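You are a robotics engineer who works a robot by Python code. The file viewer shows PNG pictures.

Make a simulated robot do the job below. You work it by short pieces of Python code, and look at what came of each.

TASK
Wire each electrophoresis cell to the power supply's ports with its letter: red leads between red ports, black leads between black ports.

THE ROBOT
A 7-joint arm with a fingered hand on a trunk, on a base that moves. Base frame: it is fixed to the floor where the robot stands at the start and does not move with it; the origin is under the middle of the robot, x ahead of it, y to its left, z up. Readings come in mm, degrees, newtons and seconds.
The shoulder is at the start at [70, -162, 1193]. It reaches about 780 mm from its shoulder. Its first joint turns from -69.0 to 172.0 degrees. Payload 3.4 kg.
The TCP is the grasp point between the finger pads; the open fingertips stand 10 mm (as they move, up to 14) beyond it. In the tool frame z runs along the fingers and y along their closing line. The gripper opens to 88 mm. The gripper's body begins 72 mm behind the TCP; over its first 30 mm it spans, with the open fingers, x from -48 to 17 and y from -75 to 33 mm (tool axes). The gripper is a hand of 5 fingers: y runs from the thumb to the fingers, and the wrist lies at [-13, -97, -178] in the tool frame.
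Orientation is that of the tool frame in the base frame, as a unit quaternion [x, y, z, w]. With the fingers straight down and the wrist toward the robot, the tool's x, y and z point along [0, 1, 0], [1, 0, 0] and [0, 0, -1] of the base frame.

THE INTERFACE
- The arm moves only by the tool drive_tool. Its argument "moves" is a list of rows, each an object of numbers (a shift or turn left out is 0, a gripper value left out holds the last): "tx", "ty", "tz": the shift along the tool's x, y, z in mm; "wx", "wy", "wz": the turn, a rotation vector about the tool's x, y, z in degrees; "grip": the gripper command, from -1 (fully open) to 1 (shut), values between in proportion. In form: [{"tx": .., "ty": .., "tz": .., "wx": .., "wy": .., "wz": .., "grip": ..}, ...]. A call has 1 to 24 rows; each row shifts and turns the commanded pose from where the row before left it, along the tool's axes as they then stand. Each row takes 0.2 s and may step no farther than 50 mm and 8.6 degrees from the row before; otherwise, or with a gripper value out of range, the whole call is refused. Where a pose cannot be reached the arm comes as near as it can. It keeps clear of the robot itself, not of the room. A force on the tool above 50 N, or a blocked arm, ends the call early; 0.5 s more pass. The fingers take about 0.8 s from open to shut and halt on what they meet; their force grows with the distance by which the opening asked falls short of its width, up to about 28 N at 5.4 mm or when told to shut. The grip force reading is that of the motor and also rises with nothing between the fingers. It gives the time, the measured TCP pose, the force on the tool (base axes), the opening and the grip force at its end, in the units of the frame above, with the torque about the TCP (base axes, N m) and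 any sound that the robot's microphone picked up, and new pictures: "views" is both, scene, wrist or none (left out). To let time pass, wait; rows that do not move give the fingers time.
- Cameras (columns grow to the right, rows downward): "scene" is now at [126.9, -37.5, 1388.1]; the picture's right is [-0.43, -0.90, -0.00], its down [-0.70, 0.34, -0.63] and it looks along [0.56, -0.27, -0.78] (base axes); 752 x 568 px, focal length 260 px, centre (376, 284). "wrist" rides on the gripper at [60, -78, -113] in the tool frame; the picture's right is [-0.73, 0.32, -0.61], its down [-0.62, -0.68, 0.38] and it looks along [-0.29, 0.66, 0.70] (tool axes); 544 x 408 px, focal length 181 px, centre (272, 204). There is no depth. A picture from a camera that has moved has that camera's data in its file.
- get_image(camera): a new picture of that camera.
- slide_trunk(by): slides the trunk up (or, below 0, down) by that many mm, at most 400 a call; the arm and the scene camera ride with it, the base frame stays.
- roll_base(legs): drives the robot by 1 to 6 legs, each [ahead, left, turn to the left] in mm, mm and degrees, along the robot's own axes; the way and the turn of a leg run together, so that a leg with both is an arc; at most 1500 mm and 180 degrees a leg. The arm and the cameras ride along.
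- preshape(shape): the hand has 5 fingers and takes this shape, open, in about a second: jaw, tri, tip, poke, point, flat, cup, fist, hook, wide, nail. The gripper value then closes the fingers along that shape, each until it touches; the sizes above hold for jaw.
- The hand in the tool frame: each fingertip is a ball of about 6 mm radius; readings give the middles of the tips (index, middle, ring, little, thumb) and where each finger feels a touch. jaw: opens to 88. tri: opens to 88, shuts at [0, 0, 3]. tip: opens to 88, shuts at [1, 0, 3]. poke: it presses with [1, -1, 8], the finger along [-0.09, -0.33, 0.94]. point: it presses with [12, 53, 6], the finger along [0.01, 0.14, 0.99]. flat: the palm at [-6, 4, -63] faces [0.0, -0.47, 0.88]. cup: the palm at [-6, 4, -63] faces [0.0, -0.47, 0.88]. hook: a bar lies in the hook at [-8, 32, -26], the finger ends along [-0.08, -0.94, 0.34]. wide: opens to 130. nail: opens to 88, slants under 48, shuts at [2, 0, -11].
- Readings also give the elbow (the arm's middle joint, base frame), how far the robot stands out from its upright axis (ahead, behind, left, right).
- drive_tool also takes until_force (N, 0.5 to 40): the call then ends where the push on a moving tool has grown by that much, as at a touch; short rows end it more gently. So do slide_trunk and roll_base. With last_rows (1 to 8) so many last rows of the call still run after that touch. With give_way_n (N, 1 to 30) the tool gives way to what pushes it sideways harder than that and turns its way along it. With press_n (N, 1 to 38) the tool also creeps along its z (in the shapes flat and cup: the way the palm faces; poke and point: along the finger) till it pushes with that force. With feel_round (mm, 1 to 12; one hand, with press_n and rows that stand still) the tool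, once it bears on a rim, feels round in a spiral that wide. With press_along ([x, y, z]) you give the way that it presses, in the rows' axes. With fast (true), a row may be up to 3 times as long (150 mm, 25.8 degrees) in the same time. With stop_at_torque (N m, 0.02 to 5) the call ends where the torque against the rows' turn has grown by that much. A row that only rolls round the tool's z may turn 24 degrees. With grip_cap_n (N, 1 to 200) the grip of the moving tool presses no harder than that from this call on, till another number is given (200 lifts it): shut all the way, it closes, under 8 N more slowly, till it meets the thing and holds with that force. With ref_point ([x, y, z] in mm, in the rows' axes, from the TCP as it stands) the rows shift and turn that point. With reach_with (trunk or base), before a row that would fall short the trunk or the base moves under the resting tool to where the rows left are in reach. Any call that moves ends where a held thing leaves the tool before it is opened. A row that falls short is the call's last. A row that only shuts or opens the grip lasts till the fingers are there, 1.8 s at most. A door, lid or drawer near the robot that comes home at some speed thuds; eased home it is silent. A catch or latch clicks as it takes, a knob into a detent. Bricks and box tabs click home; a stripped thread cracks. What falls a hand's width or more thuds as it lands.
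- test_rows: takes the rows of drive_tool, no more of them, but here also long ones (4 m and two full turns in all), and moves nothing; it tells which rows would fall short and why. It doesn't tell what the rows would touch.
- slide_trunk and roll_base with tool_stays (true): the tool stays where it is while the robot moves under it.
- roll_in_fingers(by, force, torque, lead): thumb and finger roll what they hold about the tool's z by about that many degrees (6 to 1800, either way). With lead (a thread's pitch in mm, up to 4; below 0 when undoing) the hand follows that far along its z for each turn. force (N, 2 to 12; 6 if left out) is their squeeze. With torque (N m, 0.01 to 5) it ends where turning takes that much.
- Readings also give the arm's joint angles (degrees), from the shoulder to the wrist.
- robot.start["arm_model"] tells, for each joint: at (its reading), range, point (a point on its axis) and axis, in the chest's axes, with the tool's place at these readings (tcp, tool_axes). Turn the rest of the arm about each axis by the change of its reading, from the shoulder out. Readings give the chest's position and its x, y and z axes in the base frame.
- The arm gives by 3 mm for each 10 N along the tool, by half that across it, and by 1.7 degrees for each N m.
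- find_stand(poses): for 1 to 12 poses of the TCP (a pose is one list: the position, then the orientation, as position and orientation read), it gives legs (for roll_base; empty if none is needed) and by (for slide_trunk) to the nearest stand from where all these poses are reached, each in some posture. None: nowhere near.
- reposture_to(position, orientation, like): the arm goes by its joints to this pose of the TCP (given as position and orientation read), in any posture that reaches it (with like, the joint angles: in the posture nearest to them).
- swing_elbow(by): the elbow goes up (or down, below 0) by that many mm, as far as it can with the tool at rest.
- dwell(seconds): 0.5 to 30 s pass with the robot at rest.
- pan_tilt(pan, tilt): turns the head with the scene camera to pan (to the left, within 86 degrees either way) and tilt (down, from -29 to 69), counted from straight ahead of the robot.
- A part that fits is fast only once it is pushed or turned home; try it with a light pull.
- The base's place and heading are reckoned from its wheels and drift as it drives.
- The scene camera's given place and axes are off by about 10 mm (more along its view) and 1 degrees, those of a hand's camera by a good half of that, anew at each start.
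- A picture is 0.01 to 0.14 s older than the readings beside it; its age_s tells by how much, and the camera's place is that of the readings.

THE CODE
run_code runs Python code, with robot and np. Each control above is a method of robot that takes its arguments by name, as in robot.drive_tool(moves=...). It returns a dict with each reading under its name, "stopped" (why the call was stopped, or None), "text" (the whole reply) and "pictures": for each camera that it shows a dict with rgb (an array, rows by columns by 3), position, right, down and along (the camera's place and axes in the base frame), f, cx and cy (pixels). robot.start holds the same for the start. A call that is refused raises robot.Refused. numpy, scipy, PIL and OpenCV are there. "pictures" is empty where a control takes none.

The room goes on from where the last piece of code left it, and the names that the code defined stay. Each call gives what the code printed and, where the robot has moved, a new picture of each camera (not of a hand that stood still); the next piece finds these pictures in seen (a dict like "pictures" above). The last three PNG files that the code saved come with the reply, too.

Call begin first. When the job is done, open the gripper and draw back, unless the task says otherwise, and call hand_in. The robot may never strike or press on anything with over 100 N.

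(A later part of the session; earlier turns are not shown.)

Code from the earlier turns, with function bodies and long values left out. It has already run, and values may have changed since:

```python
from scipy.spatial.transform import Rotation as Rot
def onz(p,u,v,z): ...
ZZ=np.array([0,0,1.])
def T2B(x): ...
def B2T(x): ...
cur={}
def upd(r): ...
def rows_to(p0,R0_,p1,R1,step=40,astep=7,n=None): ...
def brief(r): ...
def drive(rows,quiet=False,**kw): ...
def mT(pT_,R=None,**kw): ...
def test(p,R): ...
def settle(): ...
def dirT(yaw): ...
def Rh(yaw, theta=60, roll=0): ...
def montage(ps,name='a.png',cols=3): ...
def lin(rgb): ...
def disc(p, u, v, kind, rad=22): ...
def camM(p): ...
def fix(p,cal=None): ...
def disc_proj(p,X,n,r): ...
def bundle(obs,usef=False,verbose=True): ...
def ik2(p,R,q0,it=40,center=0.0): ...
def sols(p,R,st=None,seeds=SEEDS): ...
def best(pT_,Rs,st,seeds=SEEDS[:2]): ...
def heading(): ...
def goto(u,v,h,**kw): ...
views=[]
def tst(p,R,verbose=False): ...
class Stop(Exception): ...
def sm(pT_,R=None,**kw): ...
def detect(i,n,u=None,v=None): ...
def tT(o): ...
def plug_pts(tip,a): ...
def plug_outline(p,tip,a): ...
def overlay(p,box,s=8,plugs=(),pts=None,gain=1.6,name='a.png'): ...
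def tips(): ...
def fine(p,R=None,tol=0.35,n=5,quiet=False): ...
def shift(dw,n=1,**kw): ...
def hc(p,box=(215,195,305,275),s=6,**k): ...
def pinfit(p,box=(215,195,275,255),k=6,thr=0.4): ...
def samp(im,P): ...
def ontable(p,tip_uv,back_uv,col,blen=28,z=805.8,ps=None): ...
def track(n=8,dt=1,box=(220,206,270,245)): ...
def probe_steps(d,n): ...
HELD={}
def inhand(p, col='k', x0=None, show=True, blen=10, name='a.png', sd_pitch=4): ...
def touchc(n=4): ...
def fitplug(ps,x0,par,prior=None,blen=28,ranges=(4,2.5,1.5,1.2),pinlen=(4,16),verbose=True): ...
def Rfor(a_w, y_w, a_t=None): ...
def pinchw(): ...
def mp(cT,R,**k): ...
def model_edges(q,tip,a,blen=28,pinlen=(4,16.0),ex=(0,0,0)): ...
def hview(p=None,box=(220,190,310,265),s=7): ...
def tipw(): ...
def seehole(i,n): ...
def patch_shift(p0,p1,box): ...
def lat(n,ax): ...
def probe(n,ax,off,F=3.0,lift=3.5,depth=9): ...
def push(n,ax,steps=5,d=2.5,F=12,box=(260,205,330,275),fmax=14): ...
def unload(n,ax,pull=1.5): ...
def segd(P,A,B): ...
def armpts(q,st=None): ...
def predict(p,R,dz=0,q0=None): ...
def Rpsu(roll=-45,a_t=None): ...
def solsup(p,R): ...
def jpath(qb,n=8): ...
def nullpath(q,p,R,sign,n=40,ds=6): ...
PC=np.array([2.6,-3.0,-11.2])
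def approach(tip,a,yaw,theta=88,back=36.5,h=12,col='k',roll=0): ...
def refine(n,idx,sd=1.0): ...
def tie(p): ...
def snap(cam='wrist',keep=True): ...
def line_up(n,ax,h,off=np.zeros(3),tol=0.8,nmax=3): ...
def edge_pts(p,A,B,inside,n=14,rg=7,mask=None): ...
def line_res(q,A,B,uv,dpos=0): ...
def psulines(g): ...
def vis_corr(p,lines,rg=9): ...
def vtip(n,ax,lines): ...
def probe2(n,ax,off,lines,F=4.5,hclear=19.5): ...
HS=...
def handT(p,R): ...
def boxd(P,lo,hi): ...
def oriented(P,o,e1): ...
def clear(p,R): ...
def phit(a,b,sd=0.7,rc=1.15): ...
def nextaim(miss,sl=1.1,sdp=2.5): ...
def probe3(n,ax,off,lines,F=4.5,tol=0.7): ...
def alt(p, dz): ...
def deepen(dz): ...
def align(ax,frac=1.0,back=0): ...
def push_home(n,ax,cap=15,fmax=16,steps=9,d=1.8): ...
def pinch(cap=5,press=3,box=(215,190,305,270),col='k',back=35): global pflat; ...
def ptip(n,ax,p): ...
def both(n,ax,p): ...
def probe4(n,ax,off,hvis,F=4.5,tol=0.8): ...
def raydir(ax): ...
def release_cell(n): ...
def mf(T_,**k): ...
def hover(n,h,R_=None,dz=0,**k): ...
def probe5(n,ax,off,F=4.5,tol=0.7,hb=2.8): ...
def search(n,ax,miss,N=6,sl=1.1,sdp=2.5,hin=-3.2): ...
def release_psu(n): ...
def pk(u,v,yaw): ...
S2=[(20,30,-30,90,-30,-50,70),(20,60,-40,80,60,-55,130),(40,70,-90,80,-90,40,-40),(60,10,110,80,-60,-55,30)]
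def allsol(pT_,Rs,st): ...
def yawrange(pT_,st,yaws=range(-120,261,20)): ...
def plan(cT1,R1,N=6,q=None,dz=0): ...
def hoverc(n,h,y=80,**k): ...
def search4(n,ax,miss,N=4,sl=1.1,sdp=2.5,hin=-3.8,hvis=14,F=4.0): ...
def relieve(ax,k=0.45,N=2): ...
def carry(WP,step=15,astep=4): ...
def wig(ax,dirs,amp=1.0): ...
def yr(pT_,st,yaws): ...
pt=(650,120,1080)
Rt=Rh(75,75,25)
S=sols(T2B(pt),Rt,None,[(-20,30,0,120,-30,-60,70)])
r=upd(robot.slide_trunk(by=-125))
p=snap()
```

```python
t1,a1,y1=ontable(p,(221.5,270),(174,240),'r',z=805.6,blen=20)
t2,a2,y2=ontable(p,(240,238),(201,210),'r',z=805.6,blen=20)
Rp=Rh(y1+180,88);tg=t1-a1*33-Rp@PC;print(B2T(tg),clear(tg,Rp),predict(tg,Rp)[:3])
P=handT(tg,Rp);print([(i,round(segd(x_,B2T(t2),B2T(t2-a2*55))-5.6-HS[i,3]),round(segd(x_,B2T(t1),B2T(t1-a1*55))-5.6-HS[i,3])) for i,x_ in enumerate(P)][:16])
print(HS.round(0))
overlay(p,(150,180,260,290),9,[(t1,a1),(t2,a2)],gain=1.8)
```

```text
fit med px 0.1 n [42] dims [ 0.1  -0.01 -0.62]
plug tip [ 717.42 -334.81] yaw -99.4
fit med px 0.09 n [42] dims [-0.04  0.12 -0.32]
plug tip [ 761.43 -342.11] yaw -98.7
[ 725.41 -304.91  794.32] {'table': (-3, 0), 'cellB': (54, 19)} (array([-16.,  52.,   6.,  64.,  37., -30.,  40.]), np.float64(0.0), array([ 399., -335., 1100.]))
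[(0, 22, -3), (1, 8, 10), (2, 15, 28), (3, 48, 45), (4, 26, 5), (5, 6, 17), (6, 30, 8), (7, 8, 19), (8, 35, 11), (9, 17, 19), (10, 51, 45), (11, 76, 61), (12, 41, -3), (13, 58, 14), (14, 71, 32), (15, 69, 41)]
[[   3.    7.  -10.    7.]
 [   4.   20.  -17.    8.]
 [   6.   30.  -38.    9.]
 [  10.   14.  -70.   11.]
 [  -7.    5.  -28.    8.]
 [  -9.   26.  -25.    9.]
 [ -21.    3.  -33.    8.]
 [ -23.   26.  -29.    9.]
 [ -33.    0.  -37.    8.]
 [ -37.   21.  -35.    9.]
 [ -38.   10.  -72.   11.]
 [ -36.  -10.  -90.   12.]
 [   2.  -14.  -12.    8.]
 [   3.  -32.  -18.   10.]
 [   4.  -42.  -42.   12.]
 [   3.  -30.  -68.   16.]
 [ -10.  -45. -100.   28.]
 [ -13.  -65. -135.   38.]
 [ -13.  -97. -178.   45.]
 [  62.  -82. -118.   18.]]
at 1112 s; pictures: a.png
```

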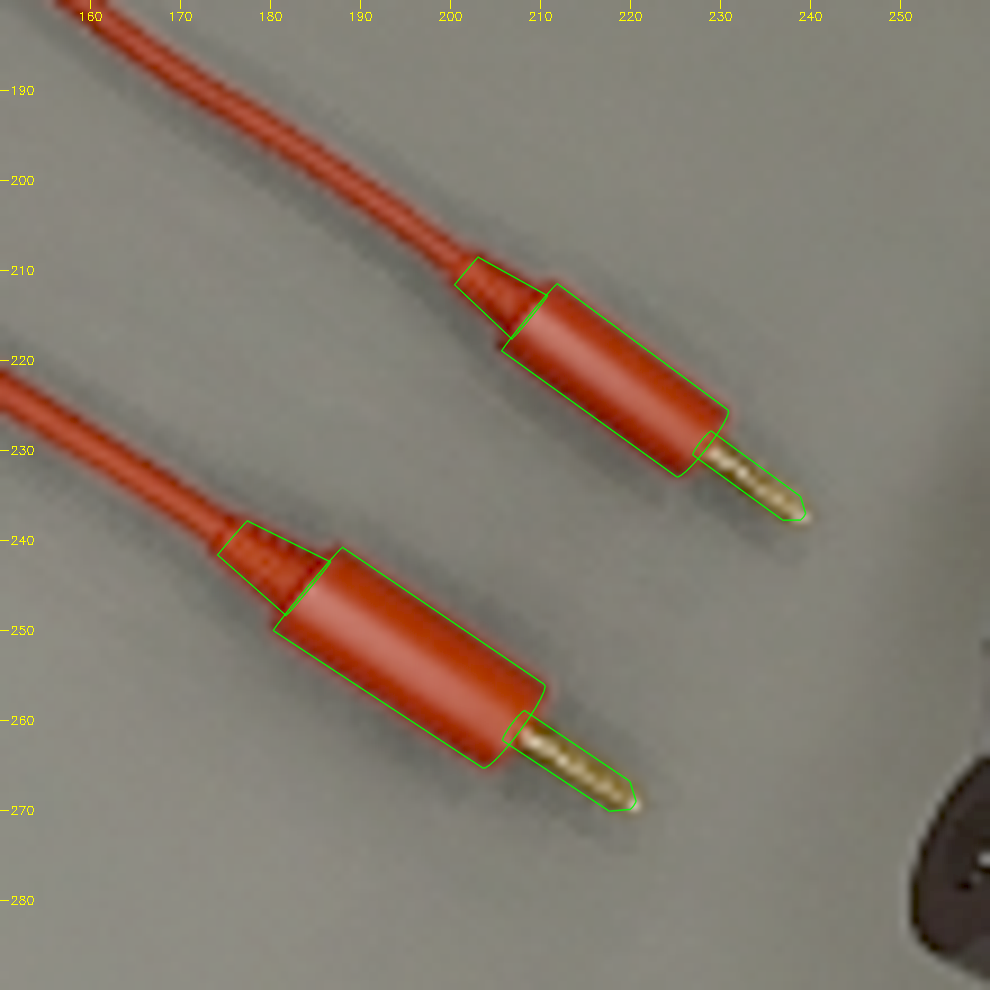

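```python
def approach_rev(tip,a,yaw,back=33,h=12,col='r',grip=0.57,dy=1.0):
    Rp=Rh(yaw+180,88);pc=PC+[0,dy,0];tg=tip-a*back-Rp@pc
    sm(B2T(tg)+[0,0,max(cur['p'][2]-tg[2],60)],Rp,grip=grip,quiet=True)
    sm(B2T(tg)+[0,0,h+28],Rp,quiet=True);settle()
    p=snap();q=fix(p)
    im=[overlay(p,(200,170,330,290),5,[(tip,a)],tips()[[0,4]],gain=1.8,name=None)]
    for i in range(2):
        if np.linalg.norm(cur['p']-tg-[0,0,h])>1.2: sm(B2T(tg)+[0,0,h],Rp);settle()
    p=snap();im.append(overlay(p,(200,170,330,290),5,[(tip,a)],tips()[[0,4]],gain=1.8,name=None));montage(im,cols=2)
    print('plug at pinch, tool frame',cur['R'].T@(tip-a*back+[0,0,cur['p'][2]-tg[2]]-cur['p']),cur['fingertips'][0],cur['fingertips'][4])
    return tg,Rp
tg,Rp=approach_rev(t1,a1,y1)
```

```text
T [ 722.7 -307.4  804.2] F [-0.1  0.4  0. ] w 19.2 gf 0.0 q [-19, 50, 12, 67, 37, -34, 36] elb [ 391. -338. 1097.]  
   err [-1.7 -2.6 -2.1] [0.2 0.3 0.2]
T [ 723.7 -304.2  806.3] F [-0.4  0.4  0. ] w 19.2 gf 0.0 q [-19, 50, 13, 68, 35, -35, 37] elb [ 389. -335. 1094.]  
   err [-0.7  0.6 -0. ] [ 0.1  0.  -0.2]
plug at pinch, tool frame [  2.41  -1.38 -11.2 ] [1.6, 16.4, -9.9] [1.9, -16.1, -11.6]
at 1116 s; pictures: scene, wrist, a.png
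```

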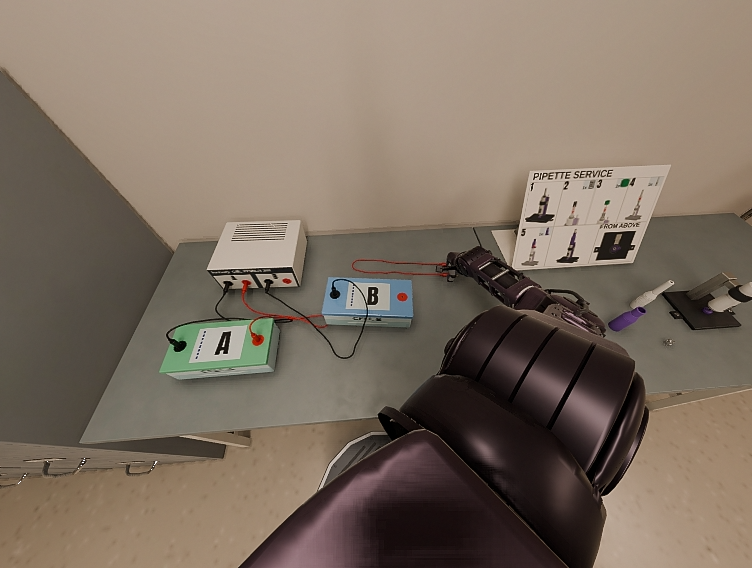

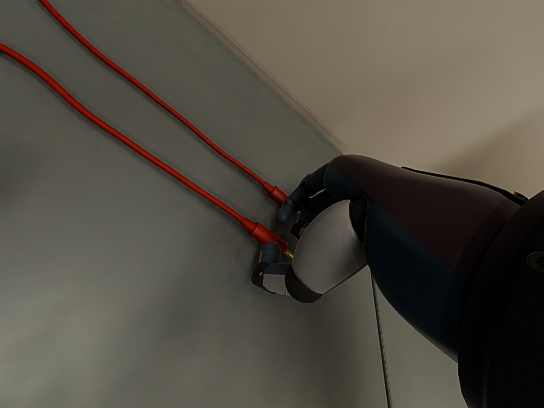

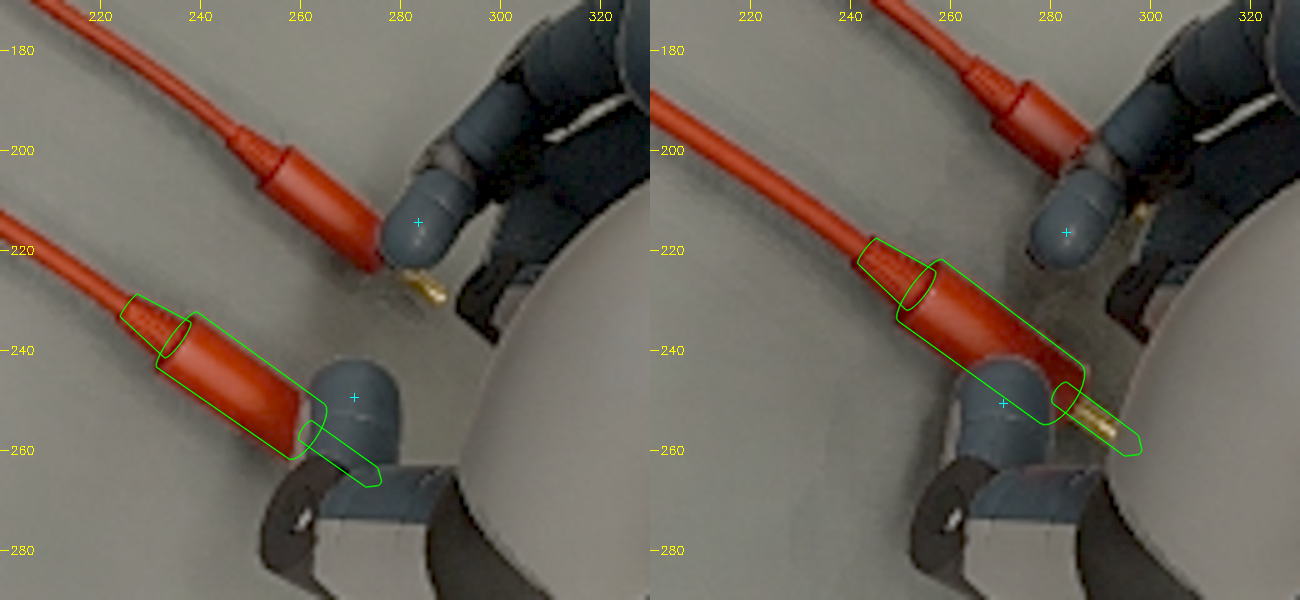

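```python
def pinch_rev(cap=5,press=3.5,box=(215,180,320,280)):
    r=shift([0,0,-16],16,until_force=1.5,quiet=True);print('down',B2T(cur['p']),r['stopped'] and r['stopped'][:20],r.get('touch'))
    dn=(cur['R'].T@(-ZZ)).tolist()
    r=drive([{},{}],press_n=press,press_along=dn)
    r=drive([{'grip':1},{},{}],grip_cap_n=cap,press_n=press,press_along=dn)
    global zflat
    zflat=cur['p'][2]
    ims=[overlay(snap(),box,6,gain=2,name=None)]
    r=shift([0,0,12],2,quiet=True);r=drive([{'grip':1},{},{}],grip_cap_n=10)
    if r['width']>1 and r['touch'][0] and r['touch'][4]: HELD['c']=touchc();print('pinch point',HELD['c'])
    ims.append(overlay(snap(),box,6,gain=2,name=None));montage(ims,cols=2)
pinch_rev()
```

```text
down [ 726.41 -303.02  795.4 ] stopped in row 13: t [[5.0, 12.4, -4.6], None, None, None, None]
T [ 726.2 -304.1  793.4] F [ 0.4 -0.5  2.5] w 20.5 gf 0.1 q [-16, 48, 11, 64, 35, -32, 36] elb [ 389. -324. 1088.]  ['touch: [[4.6, 12.4, -5.3], -, -, -, [0.6, -12.9, -5.1]]']
T [ 725.5 -302.3  794. ] F [ 0.6 -0.1  3.3] w 10.8 gf 5.4 q [-16, 48, 11, 64, 35, -32, 36] elb [ 389. -324. 1088.]  ['touch: [[3.7, 7.6, -9.1], -, -, -, [1.9, -7.5, -11.0]]']
T [ 724.9 -303.7  806.6] F [-0.1  0.1 -0.4] w 7.1 gf 9.8 q [-18, 49, 13, 68, 35, -35, 37] elb [ 390. -333. 1095.]  ['touch: [[3.0, 4.5, -11.2], -, -, -, [2.0, -7.4, -11.7]]']
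pinch point [  2.6   -1.06 -11.32]
at 1124 s; pictures: scene, wrist, a.png
```

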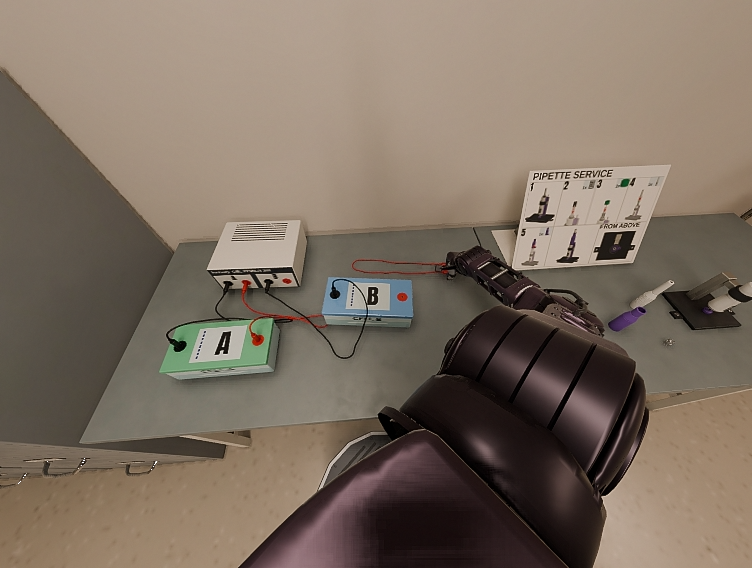

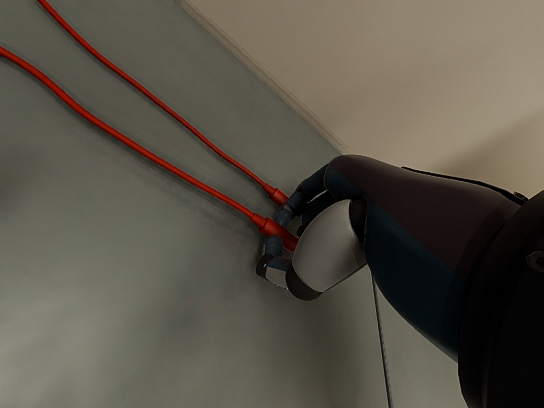

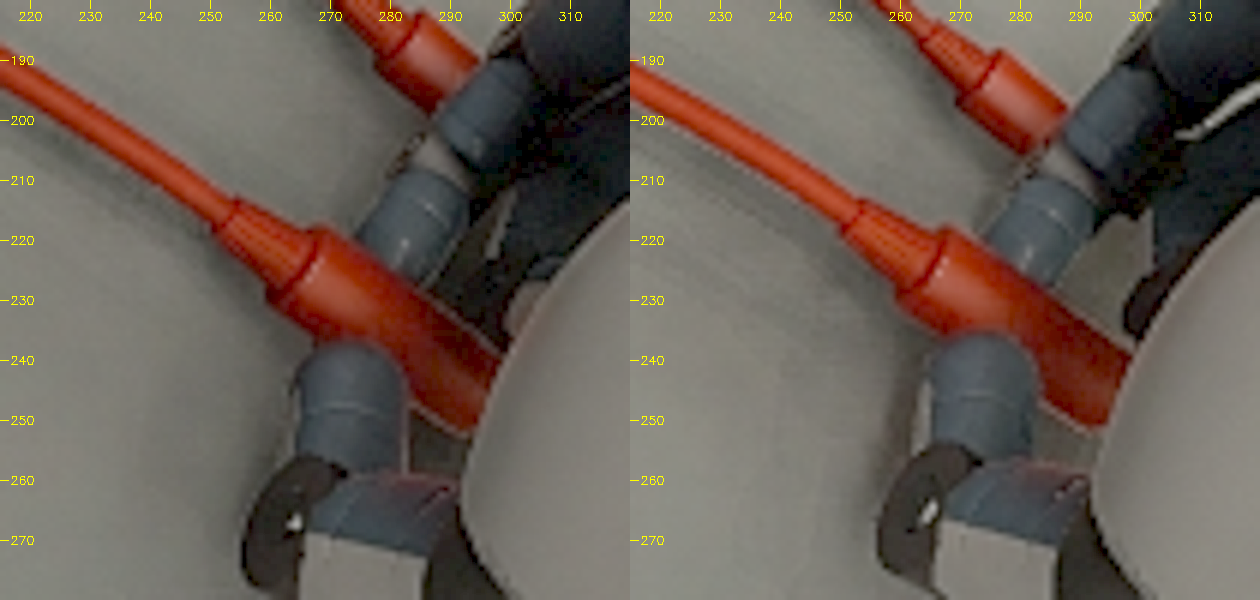

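```python
WP=[((715,-310,835),Rh(75,88)),((690,-320,835),Rh(50,88)),((660,-325,835),Rh(25,88)),((630,-325,835),Rh(0,88)),((600,-320,835),Rh(-25,88)),((575,-315,835),Rh(-45,88)),((575,-315,806),Rh(-45,88))]
for sw in (0,6,12,18):
  q=np.array(cur['joint angles'])
  if sw:
      n_=nullpath(q,cur['p'],cur['R'],-1,n=sw);q=n_[-1][0];print('start',q.round(0),n_[-1][1].round(0))
  for c_,R_ in WP:
    p_=T2B(c_)-R_@HELD['c'];o=predict(p_,R_,0,q);q=o[0];print(sw,c_,o[:3])
for s_ in sols(p_,R_,None,S2): print(s_)
```

```text
0 (715, -310, 835) (array([-23.,  48.,  19.,  74.,  30., -41.,  45.]), np.float64(0.0), array([ 375., -345., 1096.]))
0 (690, -320, 835) (array([-19.,  39.,  26.,  82.,  10., -61.,  66.]), np.float64(0.0), array([ 351., -320., 1060.]))
0 (660, -325, 835) (array([-14.,  31.,  29.,  85.,  -2., -79.,  83.]), np.float64(0.0), array([ 343., -288., 1035.]))
0 (630, -325, 835) (array([ 12.,   8.,  61.,  84., -40., -81.,  70.]), np.float64(3.1), array([ 364., -136.,  997.]))
0 (600, -320, 835) (array([ 28.,   4.,  79.,  81., -63., -81.,  80.]), np.float64(0.2), array([ 409.,  -72., 1023.]))
0 (575, -315, 835) (array([ 39.,   5.,  93.,  79., -77., -81.,  92.]), np.float64(0.2), array([ 445.,  -51., 1052.]))
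0 (575, -315, 806) (array([ 37.,   7.,  94.,  72., -76., -78.,  97.]), np.float64(0.0), array([ 442.,  -63., 1046.]))
start [-19.  62.  -8.  67.  34. -26.  61.] [ 420. -352. 1141.]
6 (715, -310, 835) (array([-27.,  63.,  -0.,  74.,  30., -32.,  70.]), np.float64(0.0), array([ 410., -366., 1152.]))
6 (690, -320, 835) (array([-26.,  54.,   9.,  82.,  18., -56.,  88.]), np.float64(0.0), array([ 383., -358., 1117.]))
6 (660, -325, 835) (array([-22.,  48.,  12.,  85.,  13., -77., 103.]), np.float64(0.0), array([ 372., -341., 1090.]))
6 (630, -325, 835) (array([-15.,  67., -18.,  84.,  39., -81., 143.]), np.float64(7.3), array([ 436., -351., 1157.]))
6 (600, -320, 835) (array([  4.,  74., -47.,  81.,  62., -81., 167.]), np.float64(5.5), array([ 470., -336., 1184.]))
6 (575, -315, 835) (array([  5.,  74., -48.,  79.,  74., -81., 172.]), np.float64(28.2), array([ 471., -335., 1186.]))
6 (575, -315, 806) (array([  6.,  68., -48.,  72.,  71., -81., 172.]), np.float64(18.0), array([ 467., -324., 1159.]))
start [-11.  71. -31.  67.  27. -20.  85.] [ 448. -350. 1172.]
12 (715, -310, 835) (array([-20.,  74., -24.,  74.,  24., -26.,  95.]), np.float64(0.0), array([ 445., -361., 1192.]))
12 (690, -320, 835) (array([-24.,  71., -15.,  82.,  24., -49., 111.]), np.float64(0.0), array([ 433., -365., 1180.]))
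12 (660, -325, 835) (array([-23.,  66., -11.,  85.,  28., -70., 124.]), np.float64(0.0), array([ 424., -361., 1159.]))
12 (630, -325, 835) (array([-14.,  68., -21.,  84.,  40., -81., 145.]), np.float64(1.8), array([ 441., -350., 1162.]))
12 (600, -320, 835) (array([  4.,  74., -47.,  81.,  62., -81., 167.]), np.float64(5.3), array([ 470., -336., 1184.]))
12 (575, -315, 835) (array([  5.,  74., -48.,  79.,  74., -81., 172.]), np.float64(28.2), array([ 471., -335., 1186.]))
12 (575, -315, 806) (array([  6.,  68., -48.,  72.,  71., -81., 172.]), np.float64(18.0), array([ 467., -324., 1159.]))
start [  3.  75. -54.  67.  17. -18. 105.] [ 467. -342. 1190.]
18 (715, -310, 835) (array([ -2.,  80., -52.,  74.,  17., -23., 112.]), np.float64(0.0), array([ 467., -351., 1211.]))
18 (690, -320, 835) (array([ -4.,  80., -48.,  82.,  26., -44., 126.]), np.float64(0.0), array([ 465., -352., 1211.]))
18 (660, -325, 835) (array([ -3.,  78., -46.,  85.,  36., -62., 138.]), np.float64(0.0), array([ 465., -349., 1202.]))
18 (630, -325, 835) (array([ -2.,  75., -43.,  84.,  47., -75., 151.]), np.float64(0.0), array([ 464., -343., 1188.]))
18 (600, -320, 835) (array([  6.,  74., -49.,  81.,  62., -81., 167.]), np.float64(2.6), array([ 471., -335., 1186.]))
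18 (575, -315, 835) (array([  6.,  74., -49.,  79.,  74., -81., 172.]), np.float64(28.1), array([ 472., -335., 1186.]))
18 (575, -315, 806) (array([  6.,  68., -48.,  72.,  71., -81., 172.]), np.float64(18.0), array([ 467., -324., 1159.]))
(21.0, array([  56.,   13.,  122.,   72., -105.,  -56.,   97.]), array([ 502.,  -48., 1111.]))
(21.0, array([  57.,   13.,  123.,   72., -107.,  -54.,   98.]), array([ 505.,  -49., 1115.]))
(16.0, array([  50.,   71., -113.,   72.,  -88.,   65.,   -1.]), array([ 513., -291., 1201.]))
at 1124 s; pictures: none, as the robot has not moved
```

```python
for sw,dz in ((8,0),(14,0),(14,30)):
  q=np.array(cur['joint angles'])
  n_=nullpath(q,cur['p'],cur['R'],1,n=sw);q=n_[-1][0];print('start',q.round(0),n_[-1][1].round(0))
  for c_,R_ in WP[1:]:
    p_=T2B(c_)-R_@HELD['c'];o=predict(p_,R_,dz,q);q=o[0];print(sw,c_,o[:4])
print('ccw')
WQ=[((700,-310,835),Rh(90,88)),((660,-305,835),Rh(115,88)),((610,-300,835),Rh(140,88)),((560,-290,835),Rh(165,88)),((520,-280,835),Rh(185,88)),((520,-280,806),Rh(185,88))]
q=np.array(cur['joint angles'])
for c_,R_ in WQ:
    p_=T2B(c_)-R_@HELD['c'];o=predict(p_,R_,0,q);q=o[0];print(c_,o[:4],clear(p_,R_))
```

```text
start [ -7.  32.  39.  67.  27. -47.   6.] [ 370. -272. 1036.]
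8 (690, -320, 835) (array([ -4.,  21.,  48.,  82.,  -3., -63.,  37.]), np.float64(0.0), array([ 344., -231., 1008.]), array([ 603., -275., 1001.]))
8 (660, -325, 835) (array([  2.,  14.,  53.,  85., -22., -73.,  55.]), np.float64(0.0), array([ 345., -186.,  996.]), array([ 600., -247., 1001.]))
8 (630, -325, 835) (array([ 12.,   8.,  61.,  84., -41., -81.,  69.]), np.float64(0.2), array([ 365., -132.,  997.]), array([ 609., -229., 1001.]))
8 (600, -320, 835) (array([ 28.,   4.,  79.,  81., -63., -81.,  80.]), np.float64(0.2), array([ 409.,  -72., 1023.]), array([ 621., -224., 1001.]))
8 (575, -315, 835) (array([ 39.,   5.,  93.,  79., -77., -81.,  92.]), np.float64(0.2), array([ 445.,  -51., 1052.]), array([ 628., -232., 1001.]))
8 (575, -315, 806) (array([ 37.,   7.,  94.,  72., -76., -78.,  97.]), np.float64(0.0), array([ 442.,  -63., 1046.]), array([ 628., -232.,  972.]))
start [  6.  22.  59.  67.  17. -54. -15.] [ 384. -207. 1015.]
14 (690, -320, 835) (array([ 11.,  12.,  67.,  82., -12., -60.,  14.]), np.float64(0.0), array([ 370., -154., 1000.]), array([ 603., -274., 1001.]))
14 (660, -325, 835) (array([ 19.,   5.,  73.,  85., -35., -63.,  35.]), np.float64(0.0), array([ 379., -106., 1003.]), array([ 600., -247., 1001.]))
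14 (630, -325, 835) (array([ 26.,   3.,  79.,  84., -54., -68.,  57.]), np.float64(0.0), array([ 399.,  -73., 1017.]), array([ 609., -229., 1001.]))
14 (600, -320, 835) (array([ 32.,   3.,  85.,  81., -67., -77.,  78.]), np.float64(0.0), array([ 420.,  -59., 1032.]), array([ 621., -224., 1001.]))
14 (575, -315, 835) (array([ 39.,   5.,  93.,  79., -77., -81.,  92.]), np.float64(0.2), array([ 445.,  -51., 1052.]), array([ 628., -232., 1001.]))
14 (575, -315, 806) (array([ 37.,   7.,  94.,  72., -76., -78.,  97.]), np.float64(0.0), array([ 442.,  -63., 1046.]), array([ 628., -232.,  972.]))
start [  6.  22.  59.  67.  17. -54. -15.] [ 384. -207. 1015.]
14 (690, -320, 835) (array([ 11.,  12.,  68.,  75., -13., -53.,  14.]), np.float64(0.0), array([ 372., -153., 1030.]), array([ 603., -274., 1001.]))
14 (660, -325, 835) (array([ 20.,   6.,  76.,  78., -37., -56.,  37.]), np.float64(0.0), array([ 383., -104., 1035.]), array([ 600., -247., 1001.]))
14 (630, -325, 835) (array([ 28.,   4.,  83.,  77., -57., -61.,  60.]), np.float64(0.0), array([ 403.,  -73., 1049.]), array([ 609., -229., 1001.]))
14 (600, -320, 835) (array([ 33.,   4.,  89.,  74., -71., -70.,  82.]), np.float64(0.0), array([ 425.,  -62., 1065.]), array([ 621., -224., 1001.]))
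14 (575, -315, 835) (array([ 37.,   7.,  94.,  72., -76., -79.,  97.]), np.float64(0.0), array([ 441.,  -64., 1075.]), array([ 628., -232., 1001.]))
14 (575, -315, 806) (array([ 35.,   9.,  95.,  64., -76., -76., 103.]), np.float64(0.0), array([ 439.,  -78., 1070.]), array([ 628., -232.,  972.]))
ccw
(700, -310, 835) (array([-31.,  55.,  15.,  74.,  47., -28.,  29.]), np.float64(0.0), array([ 377., -369., 1128.]), array([ 604., -331., 1001.])) {'table': (27, 0)}
(660, -305, 835) (array([-43.,  61.,  12.,  74., 102., -18., -32.]), np.float64(0.0), array([ 379., -390., 1165.]), array([ 582., -365., 1001.])) {'table': (27, 0)}
(610, -300, 835) (array([-44.,  52.,  24.,  74., 110., -40., -70.]), np.float64(0.0), array([ 342., -391., 1141.]), array([ 564., -387., 1001.])) {'table': (27, 0)}
(560, -290, 835) (array([-46.,  51.,  26.,  76., 112., -54., -91.]), np.float64(0.0), array([ 334., -394., 1142.]), array([ 555., -388., 1001.])) {'table': (27, 0)}
(520, -280, 835) (array([ -48.,   52.,   24.,   80.,  110.,  -62., -103.]), np.float64(0.0), array([ 333., -398., 1149.]), array([ 549., -374., 1001.])) {'table': (27, 0)}
(520, -280, 806) (array([ -41.,   50.,   18.,   73.,  109.,  -62., -107.]), np.float64(0.0), array([ 339., -384., 1129.]), array([ 549., -374.,  972.])) {'table': (-2, 0)}
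at 1124 s; pictures: none, as the robot has not moved
```

```python
r=upd(robot.slide_trunk(by=22));brief(r)
r=upd(robot.swing_elbow(by=-75));brief(r)
ims=[]
def carry_rev(WP):
    for c_,R_ in WP:
        p_=T2B(c_)-R_@HELD['c'];print(c_,clear(p_,R_))
        mp(c_,R_,step=15,astep=4,quiet=True);print('   q',np.round(cur['joint angles']),'elb',B2T(cur['elbow']).round(0),'w',cur['width'],cur['touch'][0],cur['touch'][4])
        ims.append(overlay(snap(),(190,150,330,290),3,gain=1.8,name=None))
        if cur['width']<4.3: print('thin');raise Stop()
carry_rev([((700,-318,835),Rh(58,88)),((665,-325,835),Rh(30,88)),((635,-325,835),Rh(5,88)),((605,-320,832),Rh(-20,88))])
montage(ims,cols=4)
```

```text
T [ 725.  -304.5  828.3] F [-1.   0.3 -0.2] w 7.5 gf 10.2 q [-18, 50, 13, 68, 35, -35, 37] elb [ 391. -336. 1118.]  ['touch: [[3.0, 4.2, -11.2], -, -, -, [2.7, -7.3, -11.9]]']
T [ 724.6 -304.2  828.4] F [ 0.2 -0.  -0.9] w 7.5 gf 10.3 q [-2, 27, 47, 68, 24, -50, -2] elb [ 372. -248. 1048.]  ['touch: [[3.1, 4.7, -11.0], -, -, -, [1.7, -7.6, -12.4]]']
(700, -318, 835) {'table': (27, 0)}
   q [  1.  19.  54.  75.  -0. -55.  21.] elb [ 356. -208. 1030.] w 7.5 [3.1, 5.3, -10.7] [2.1, -6.9, -11.5]
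(665, -325, 835) {'table': (27, 0)}
   q [  8.  10.  61.  80. -25. -63.  44.] elb [ 354. -153. 1019.] w 6.9 [3.8, 4.8, -10.5] [3.2, -7.3, -11.8]
(635, -325, 835) {'table': (27, 0)}
   q [ 14.   6.  66.  80. -42. -72.  64.] elb [ 366. -122. 1020.] w 6.9 [3.2, 5.3, -10.7] [3.4, -7.0, -11.6]
(605, -320, 832) {'table': (24, 0)}
   q [ 27.   4.  80.  77. -63. -75.  80.] elb [ 403.  -73. 1041.] w 6.9 [2.9, 4.3, -11.2] [3.2, -6.5, -11.9]
at 1135 s; pictures: scene, wrist, a.png
```

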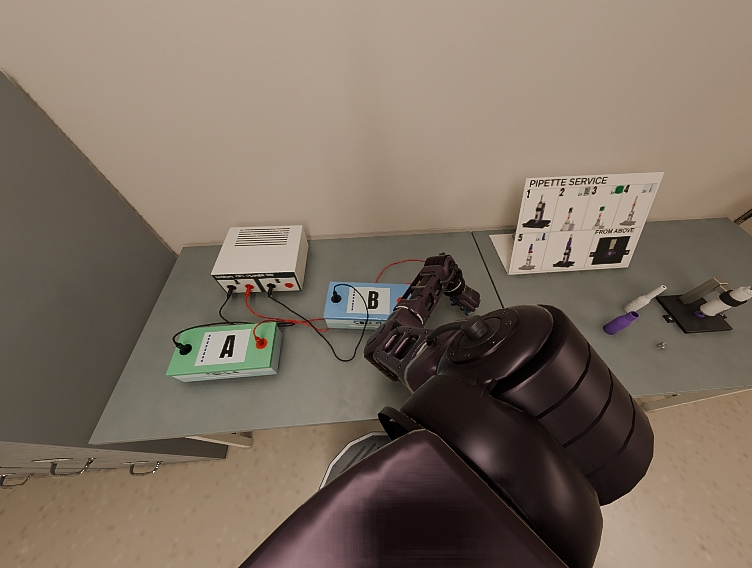

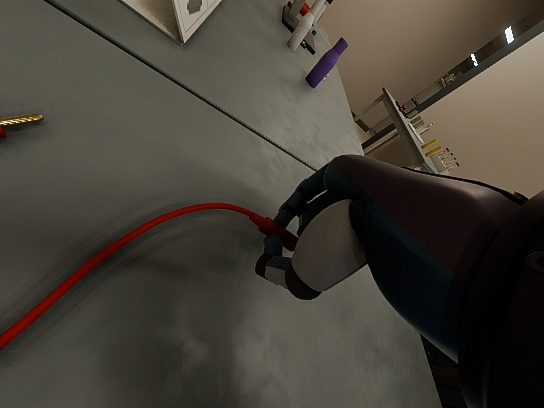

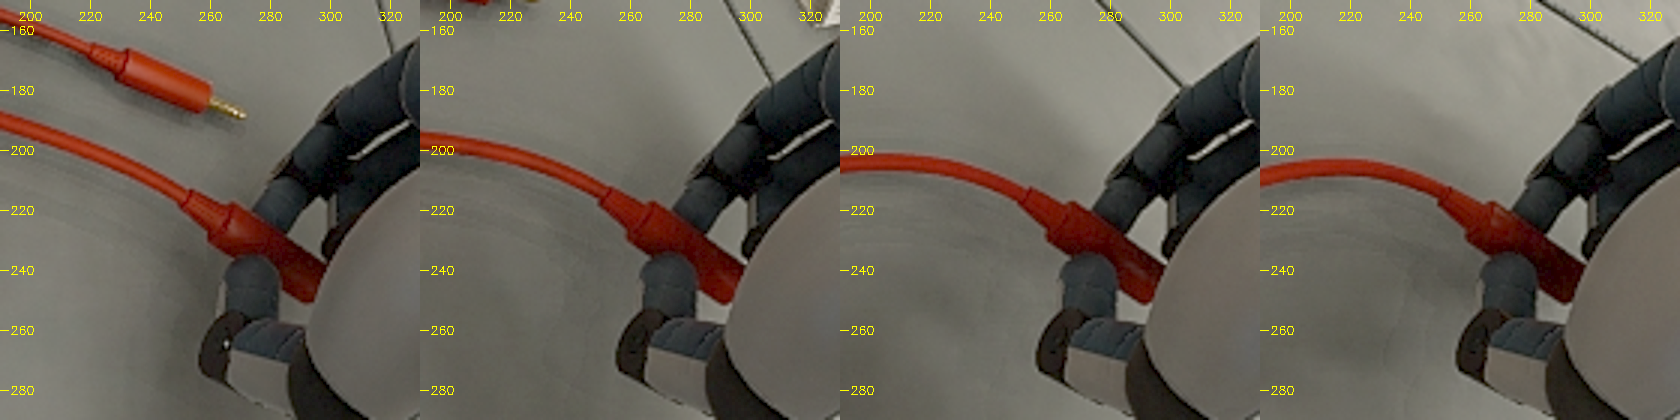

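```python
ims=[]
WP=[((565,-310,822),Rh(-30,88)),((530,-290,818),Rh(-36,88))]
q=np.array(cur['joint angles'])
for c_,R_ in WP:
    o=predict(T2B(c_)-R_@HELD['c'],R_,0,q);q=o[0];print(o[:4])
carry_rev(WP)
def lay():
    r=shift([0,0,-16],16,until_force=1.2,quiet=True);print('down',B2T(cur['p']),(r['stopped'] or '')[:20]);settle()
    r=drive([{'grip':0.8},{'grip':0.65},{'grip':0.5},{},{}])
    ims.append(overlay(snap(),(190,150,330,290),3,gain=1.8,name=None))
    shift([0,0,18],3,quiet=True);settle();ims.append(overlay(snap(),(190,150,330,290),3,gain=1.8,name=None))
lay();montage(ims,cols=4)
```

```text
(array([ 27.,  -0.,  84.,  81., -64., -78.,  86.]), np.float64(0.0), array([ 390.,  -60., 1039.]), array([ 595., -216.,  988.]))
(array([ 27.,  -6.,  86.,  87., -65., -80.,  90.]), np.float64(0.0), array([ 371.,  -37., 1037.]), array([ 569., -200.,  984.]))
(565, -310, 822) {'table': (14, 0)}
   q [ 34.  -0.  94.  81. -71. -70.  82.] elb [ 414.  -41. 1058.] w 6.9 [2.8, 5.2, -10.9] [3.3, -6.8, -11.7]
(530, -290, 818) {'table': (10, 0), 'cellB': (55, 17)}
   q [ 42.  -4. 106.  86. -79. -63.  84.] elb [ 422.   -5. 1078.] w 6.9 [3.0, 5.2, -11.8] [2.8, -7.4, -11.9]
down [ 528.03 -290.59  795.4 ] stopped in row 11: t
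T [ 528.  -290.6  795.6] F [-0.2  0.1 -0. ] w 22.5 gf 0.2 q [46, -2, 113, 84, -85, -57, 85] elb [ 437.   -6. 1089.]
at 1144 s; pictures: scene, wrist, a.png
```

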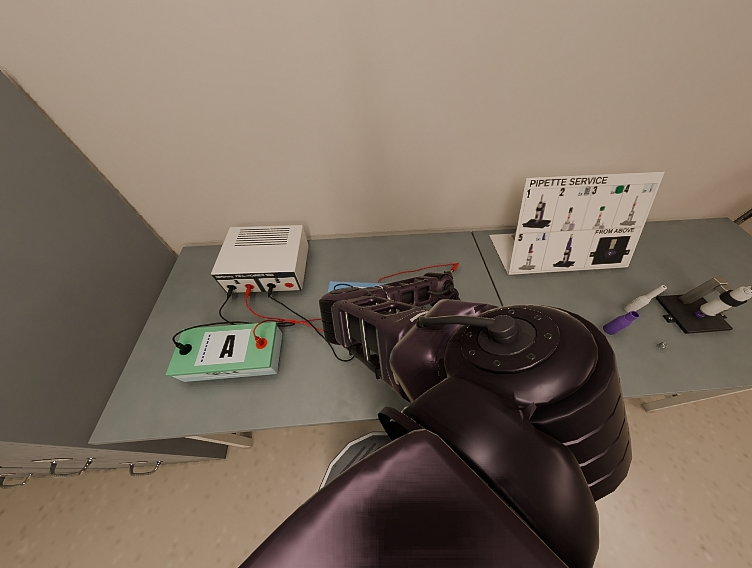

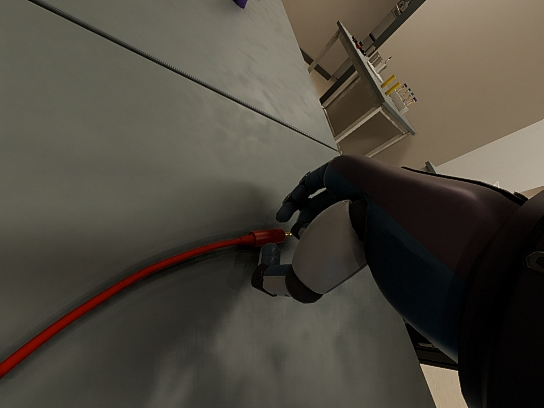

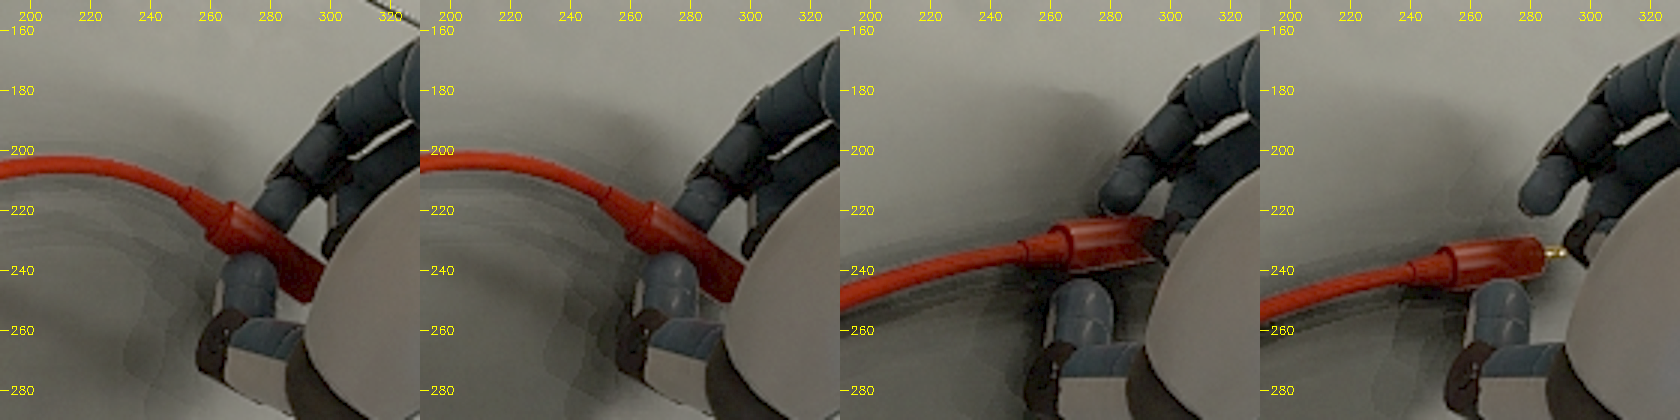

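```python
p=views[-1];q=fix(p)
b=B2T(onz(q,239,241.5,805.6));f_=B2T(onz(q,284,234.5,805.6));yI=np.degrees(np.arctan2(f_[1]-b[1],f_[0]-b[0]))%360;tip=T2B(b)+dirT(yI)*55.5
print(b,f_,yI,B2T(tip))
overlay(p,(200,190,320,280),8,[(tip,dirT(yI))],gain=2)
Rp=Rh(yI,88);tg=tip-dirT(yI)*36.5-Rp@PC;print(clear(tg,Rp))
for s_ in sols(tg,Rp,None,S2+[(-45,50,25,76,110,-60,-100)]): print(s_)
WP=[((570,-310,870),Rh(-20,88)),((620,-320,880),Rh(20,88)),((660,-320,880),Rh(60,88)),((660,-310,880),Rh(95,88)),((620,-305,880),Rh(130,88)),((570,-300,880),Rh(160,88)),((535,-300,880),Rh(yI,88))]
q_=np.array(cur['joint angles'])
for c_,R_ in WP:
    o=predict(T2B(c_),R_,0,q_);q_=o[0];print(c_,o[:4],clear(T2B(c_),R_))
```

```text
[ 553.06 -290.97  805.6 ] [ 508.77 -296.1   805.6 ] 186.60081935149168 [ 497.93 -297.35  805.6 ]
{'table': (-3, 0)}
(34.0, array([ 10.,  76., -88.,  61.,  10.,  47.,  28.]), array([ 466., -343., 1211.]))
(34.0, array([  7.,  76., -83.,  61.,   8.,  47.,  29.]), array([ 463., -345., 1210.]))
(32.0, array([-26.,  70., -30.,  61., -25.,  49.,  47.]), array([ 422., -368., 1191.]))
(23.0, array([ -33.,   58.,   -1.,   61.,  126.,  -58., -120.]), array([ 382., -373., 1159.]))
(570, -310, 870) (array([ 54.,  -1., 110.,  96., -81., -51.,  57.]), np.float64(0.0), array([ 466.,    9., 1122.]), array([ 585., -212., 1047.])) {}
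(620, -320, 880) (array([ 47.,  -1., 105., 100., -46., -49.,   4.]), np.float64(0.0), array([ 449.,   -5., 1096.]), array([ 569., -235., 1057.])) {}
(660, -320, 880) (array([ 31.,   5.,  94.,  96., -12., -66., -32.]), np.float64(0.0), array([ 419.,  -71., 1049.]), array([ 567., -288., 1057.])) {}
(660, -310, 880) (array([ 17.,  12.,  86.,  90.,  14., -81., -53.]), np.float64(2.9), array([ 391., -143., 1028.]), array([ 565., -337., 1057.])) {}
(620, -305, 880) (array([-15.,  24.,  64.,  84.,  57., -81., -60.]), np.float64(0.2), array([ 316., -281., 1045.]), array([ 558., -382., 1057.])) {}
(570, -300, 880) (array([-31.,  34.,  52.,  82.,  81., -81., -80.]), np.float64(0.2), array([ 299., -347., 1092.]), array([ 554., -397., 1057.])) {}
(535, -300, 880) (array([ -42.,   44.,   40.,   80.,   96.,  -81., -101.]), np.float64(0.2), array([ 316., -385., 1141.]), array([ 565., -394., 1057.])) {}
at 1144 s; pictures: a.png
```

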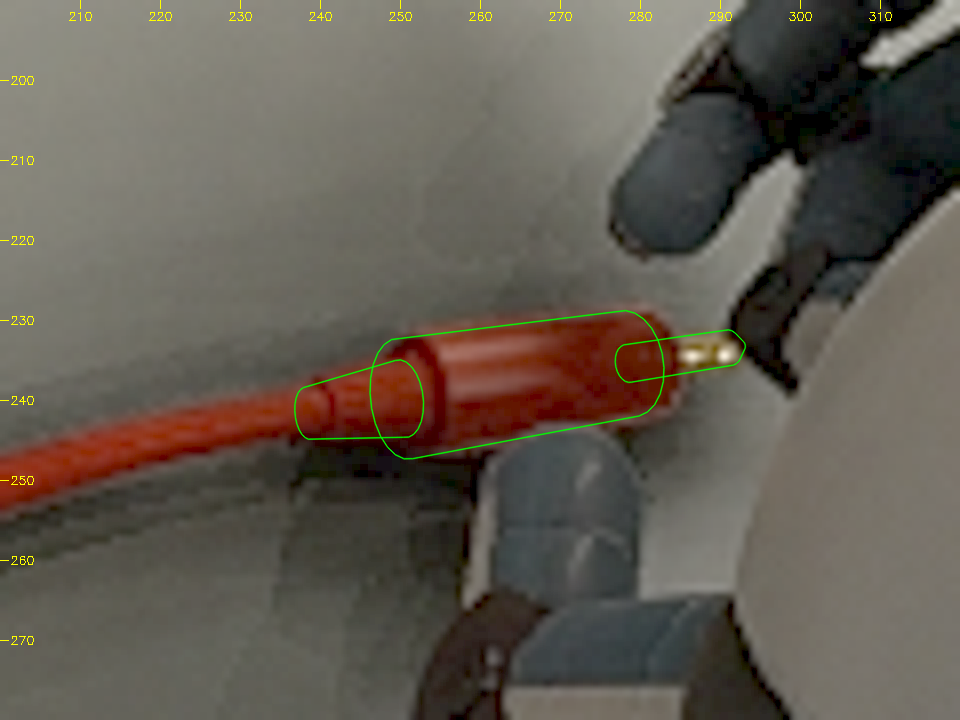

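```python
sm(B2T(cur['p'])+[0,0,45],quiet=True)
for c_,R_ in WP[:5]:
    sm(np.array(c_)-[0,0,15],R_,quiet=True);print(np.round(cur['joint angles']),B2T(cur['elbow']).round(0))
r=upd(robot.swing_elbow(by=80));brief(r)
for c_,R_ in WP[5:]:
    sm(np.array(c_)-[0,0,10],R_,quiet=True);print(np.round(cur['joint angles']),B2T(cur['elbow']).round(0))
settle();p=snap();overlay(p,(150,170,330,320),6,[(tip,dirT(yI))],gain=1.8)
```

```text
[ 55.   0. 113.  93. -84. -48.  60.] [ 468.    8. 1125.]
[ 45.  -1. 105.  97. -45. -47.   6.] [ 441.  -10. 1088.]
[ 29.   5.  92.  93. -10. -63. -29.] [ 405.  -78. 1045.]
[ 16.  12.  86.  87.  16. -79. -53.] [ 383. -147. 1026.]
[-12.  23.  65.  81.  54. -81. -63.] [ 323. -265. 1041.]
T [ 620.3 -305.8  867.3] F [-0.7 -0.2  0.9] w 22.5 gf 0.2 q [-39, 41, 39, 81, 84, -49, -50] elb [ 308. -369. 1126.]  
[-41.  42.  40.  80.  96. -66. -82.] [ 305. -380. 1134.]
[ -47.   51.   32.   78.  107.  -71. -104.] [ 332. -396. 1171.]
at 1158 s; pictures: scene, wrist, a.png
```

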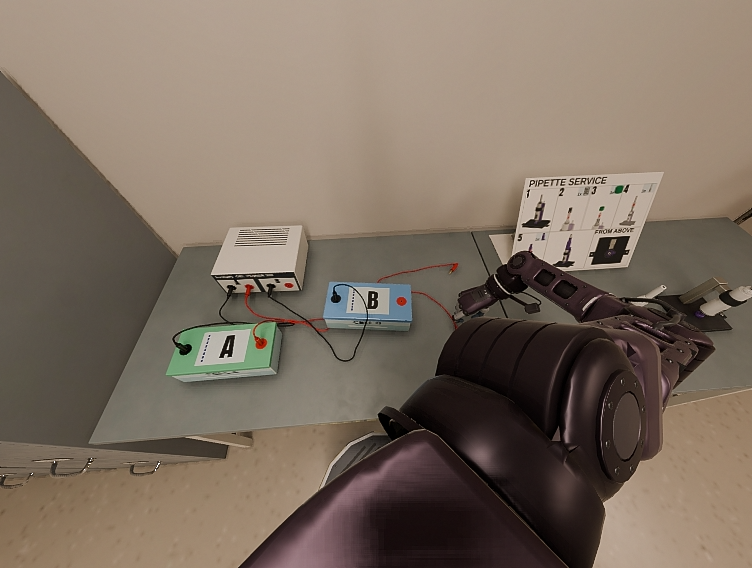

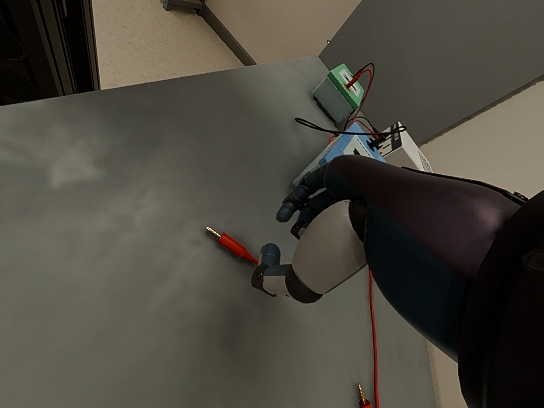

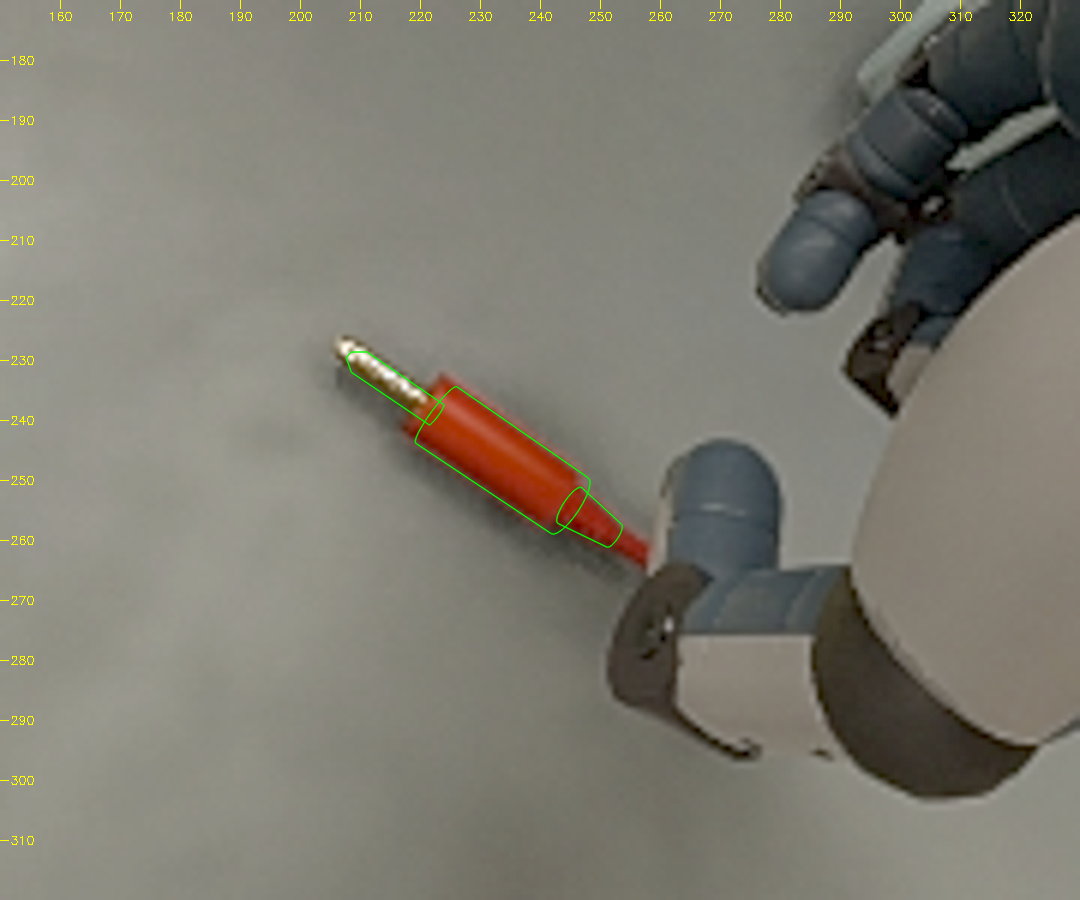

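```python
tI,aI,yI=ontable(p,(206,227),(251,258.5),'r',z=805.6,blen=12);yI%=360
print(B2T(onz(fix(p),359,384,805.6)),B2T(onz(fix(p),365,402,805.6)))
tg,Rp=approach(tI,aI,yI,col='r',back=37)
```

```text
fit med px 0.12 n [33] dims [-0.05  0.22  0.2 ]
plug tip [ 495.37 -297.32] yaw -173.2
[ 743.28 -321.59  805.6 ] [ 755.62 -332.55  805.6 ]
fit med px 0.15 n [34] dims [ 0.01 -0.39  0.29]
plug tip [ 495.66 -298.08] yaw -171.1
T [ 532.5 -292.1  804.6] F [ 0.7  0.3 -0.1] w 22.5 gf 0.1 q [-33, 48, 20, 64, 103, -70, -112] elb [ 343. -362. 1129.]  
   err [-1.8 -1.6 -1.7] [-0.1  0.1 -0. ]
fit med px 0.11 n [34] dims [ 0.01 -0.38  0.42]
plug tip [ 494.55 -298.77] yaw -171.6
T [ 535.  -291.4  804.9] F [ 0.1  0.7 -0.7] w 22.5 gf 0.0 q [-33, 48, 20, 64, 104, -70, -112] elb [ 343. -366. 1128.]  
   err [ 1.9 -0.3 -1.4] [ 0.4  0.1 -0.1]
plug at pinch, tool frame [  4.59  -2.35 -11.14] [2.0, 16.6, -11.5] [0.6, -17.1, -12.0]
at 1162 s; pictures: scene, wrist, a.png
```

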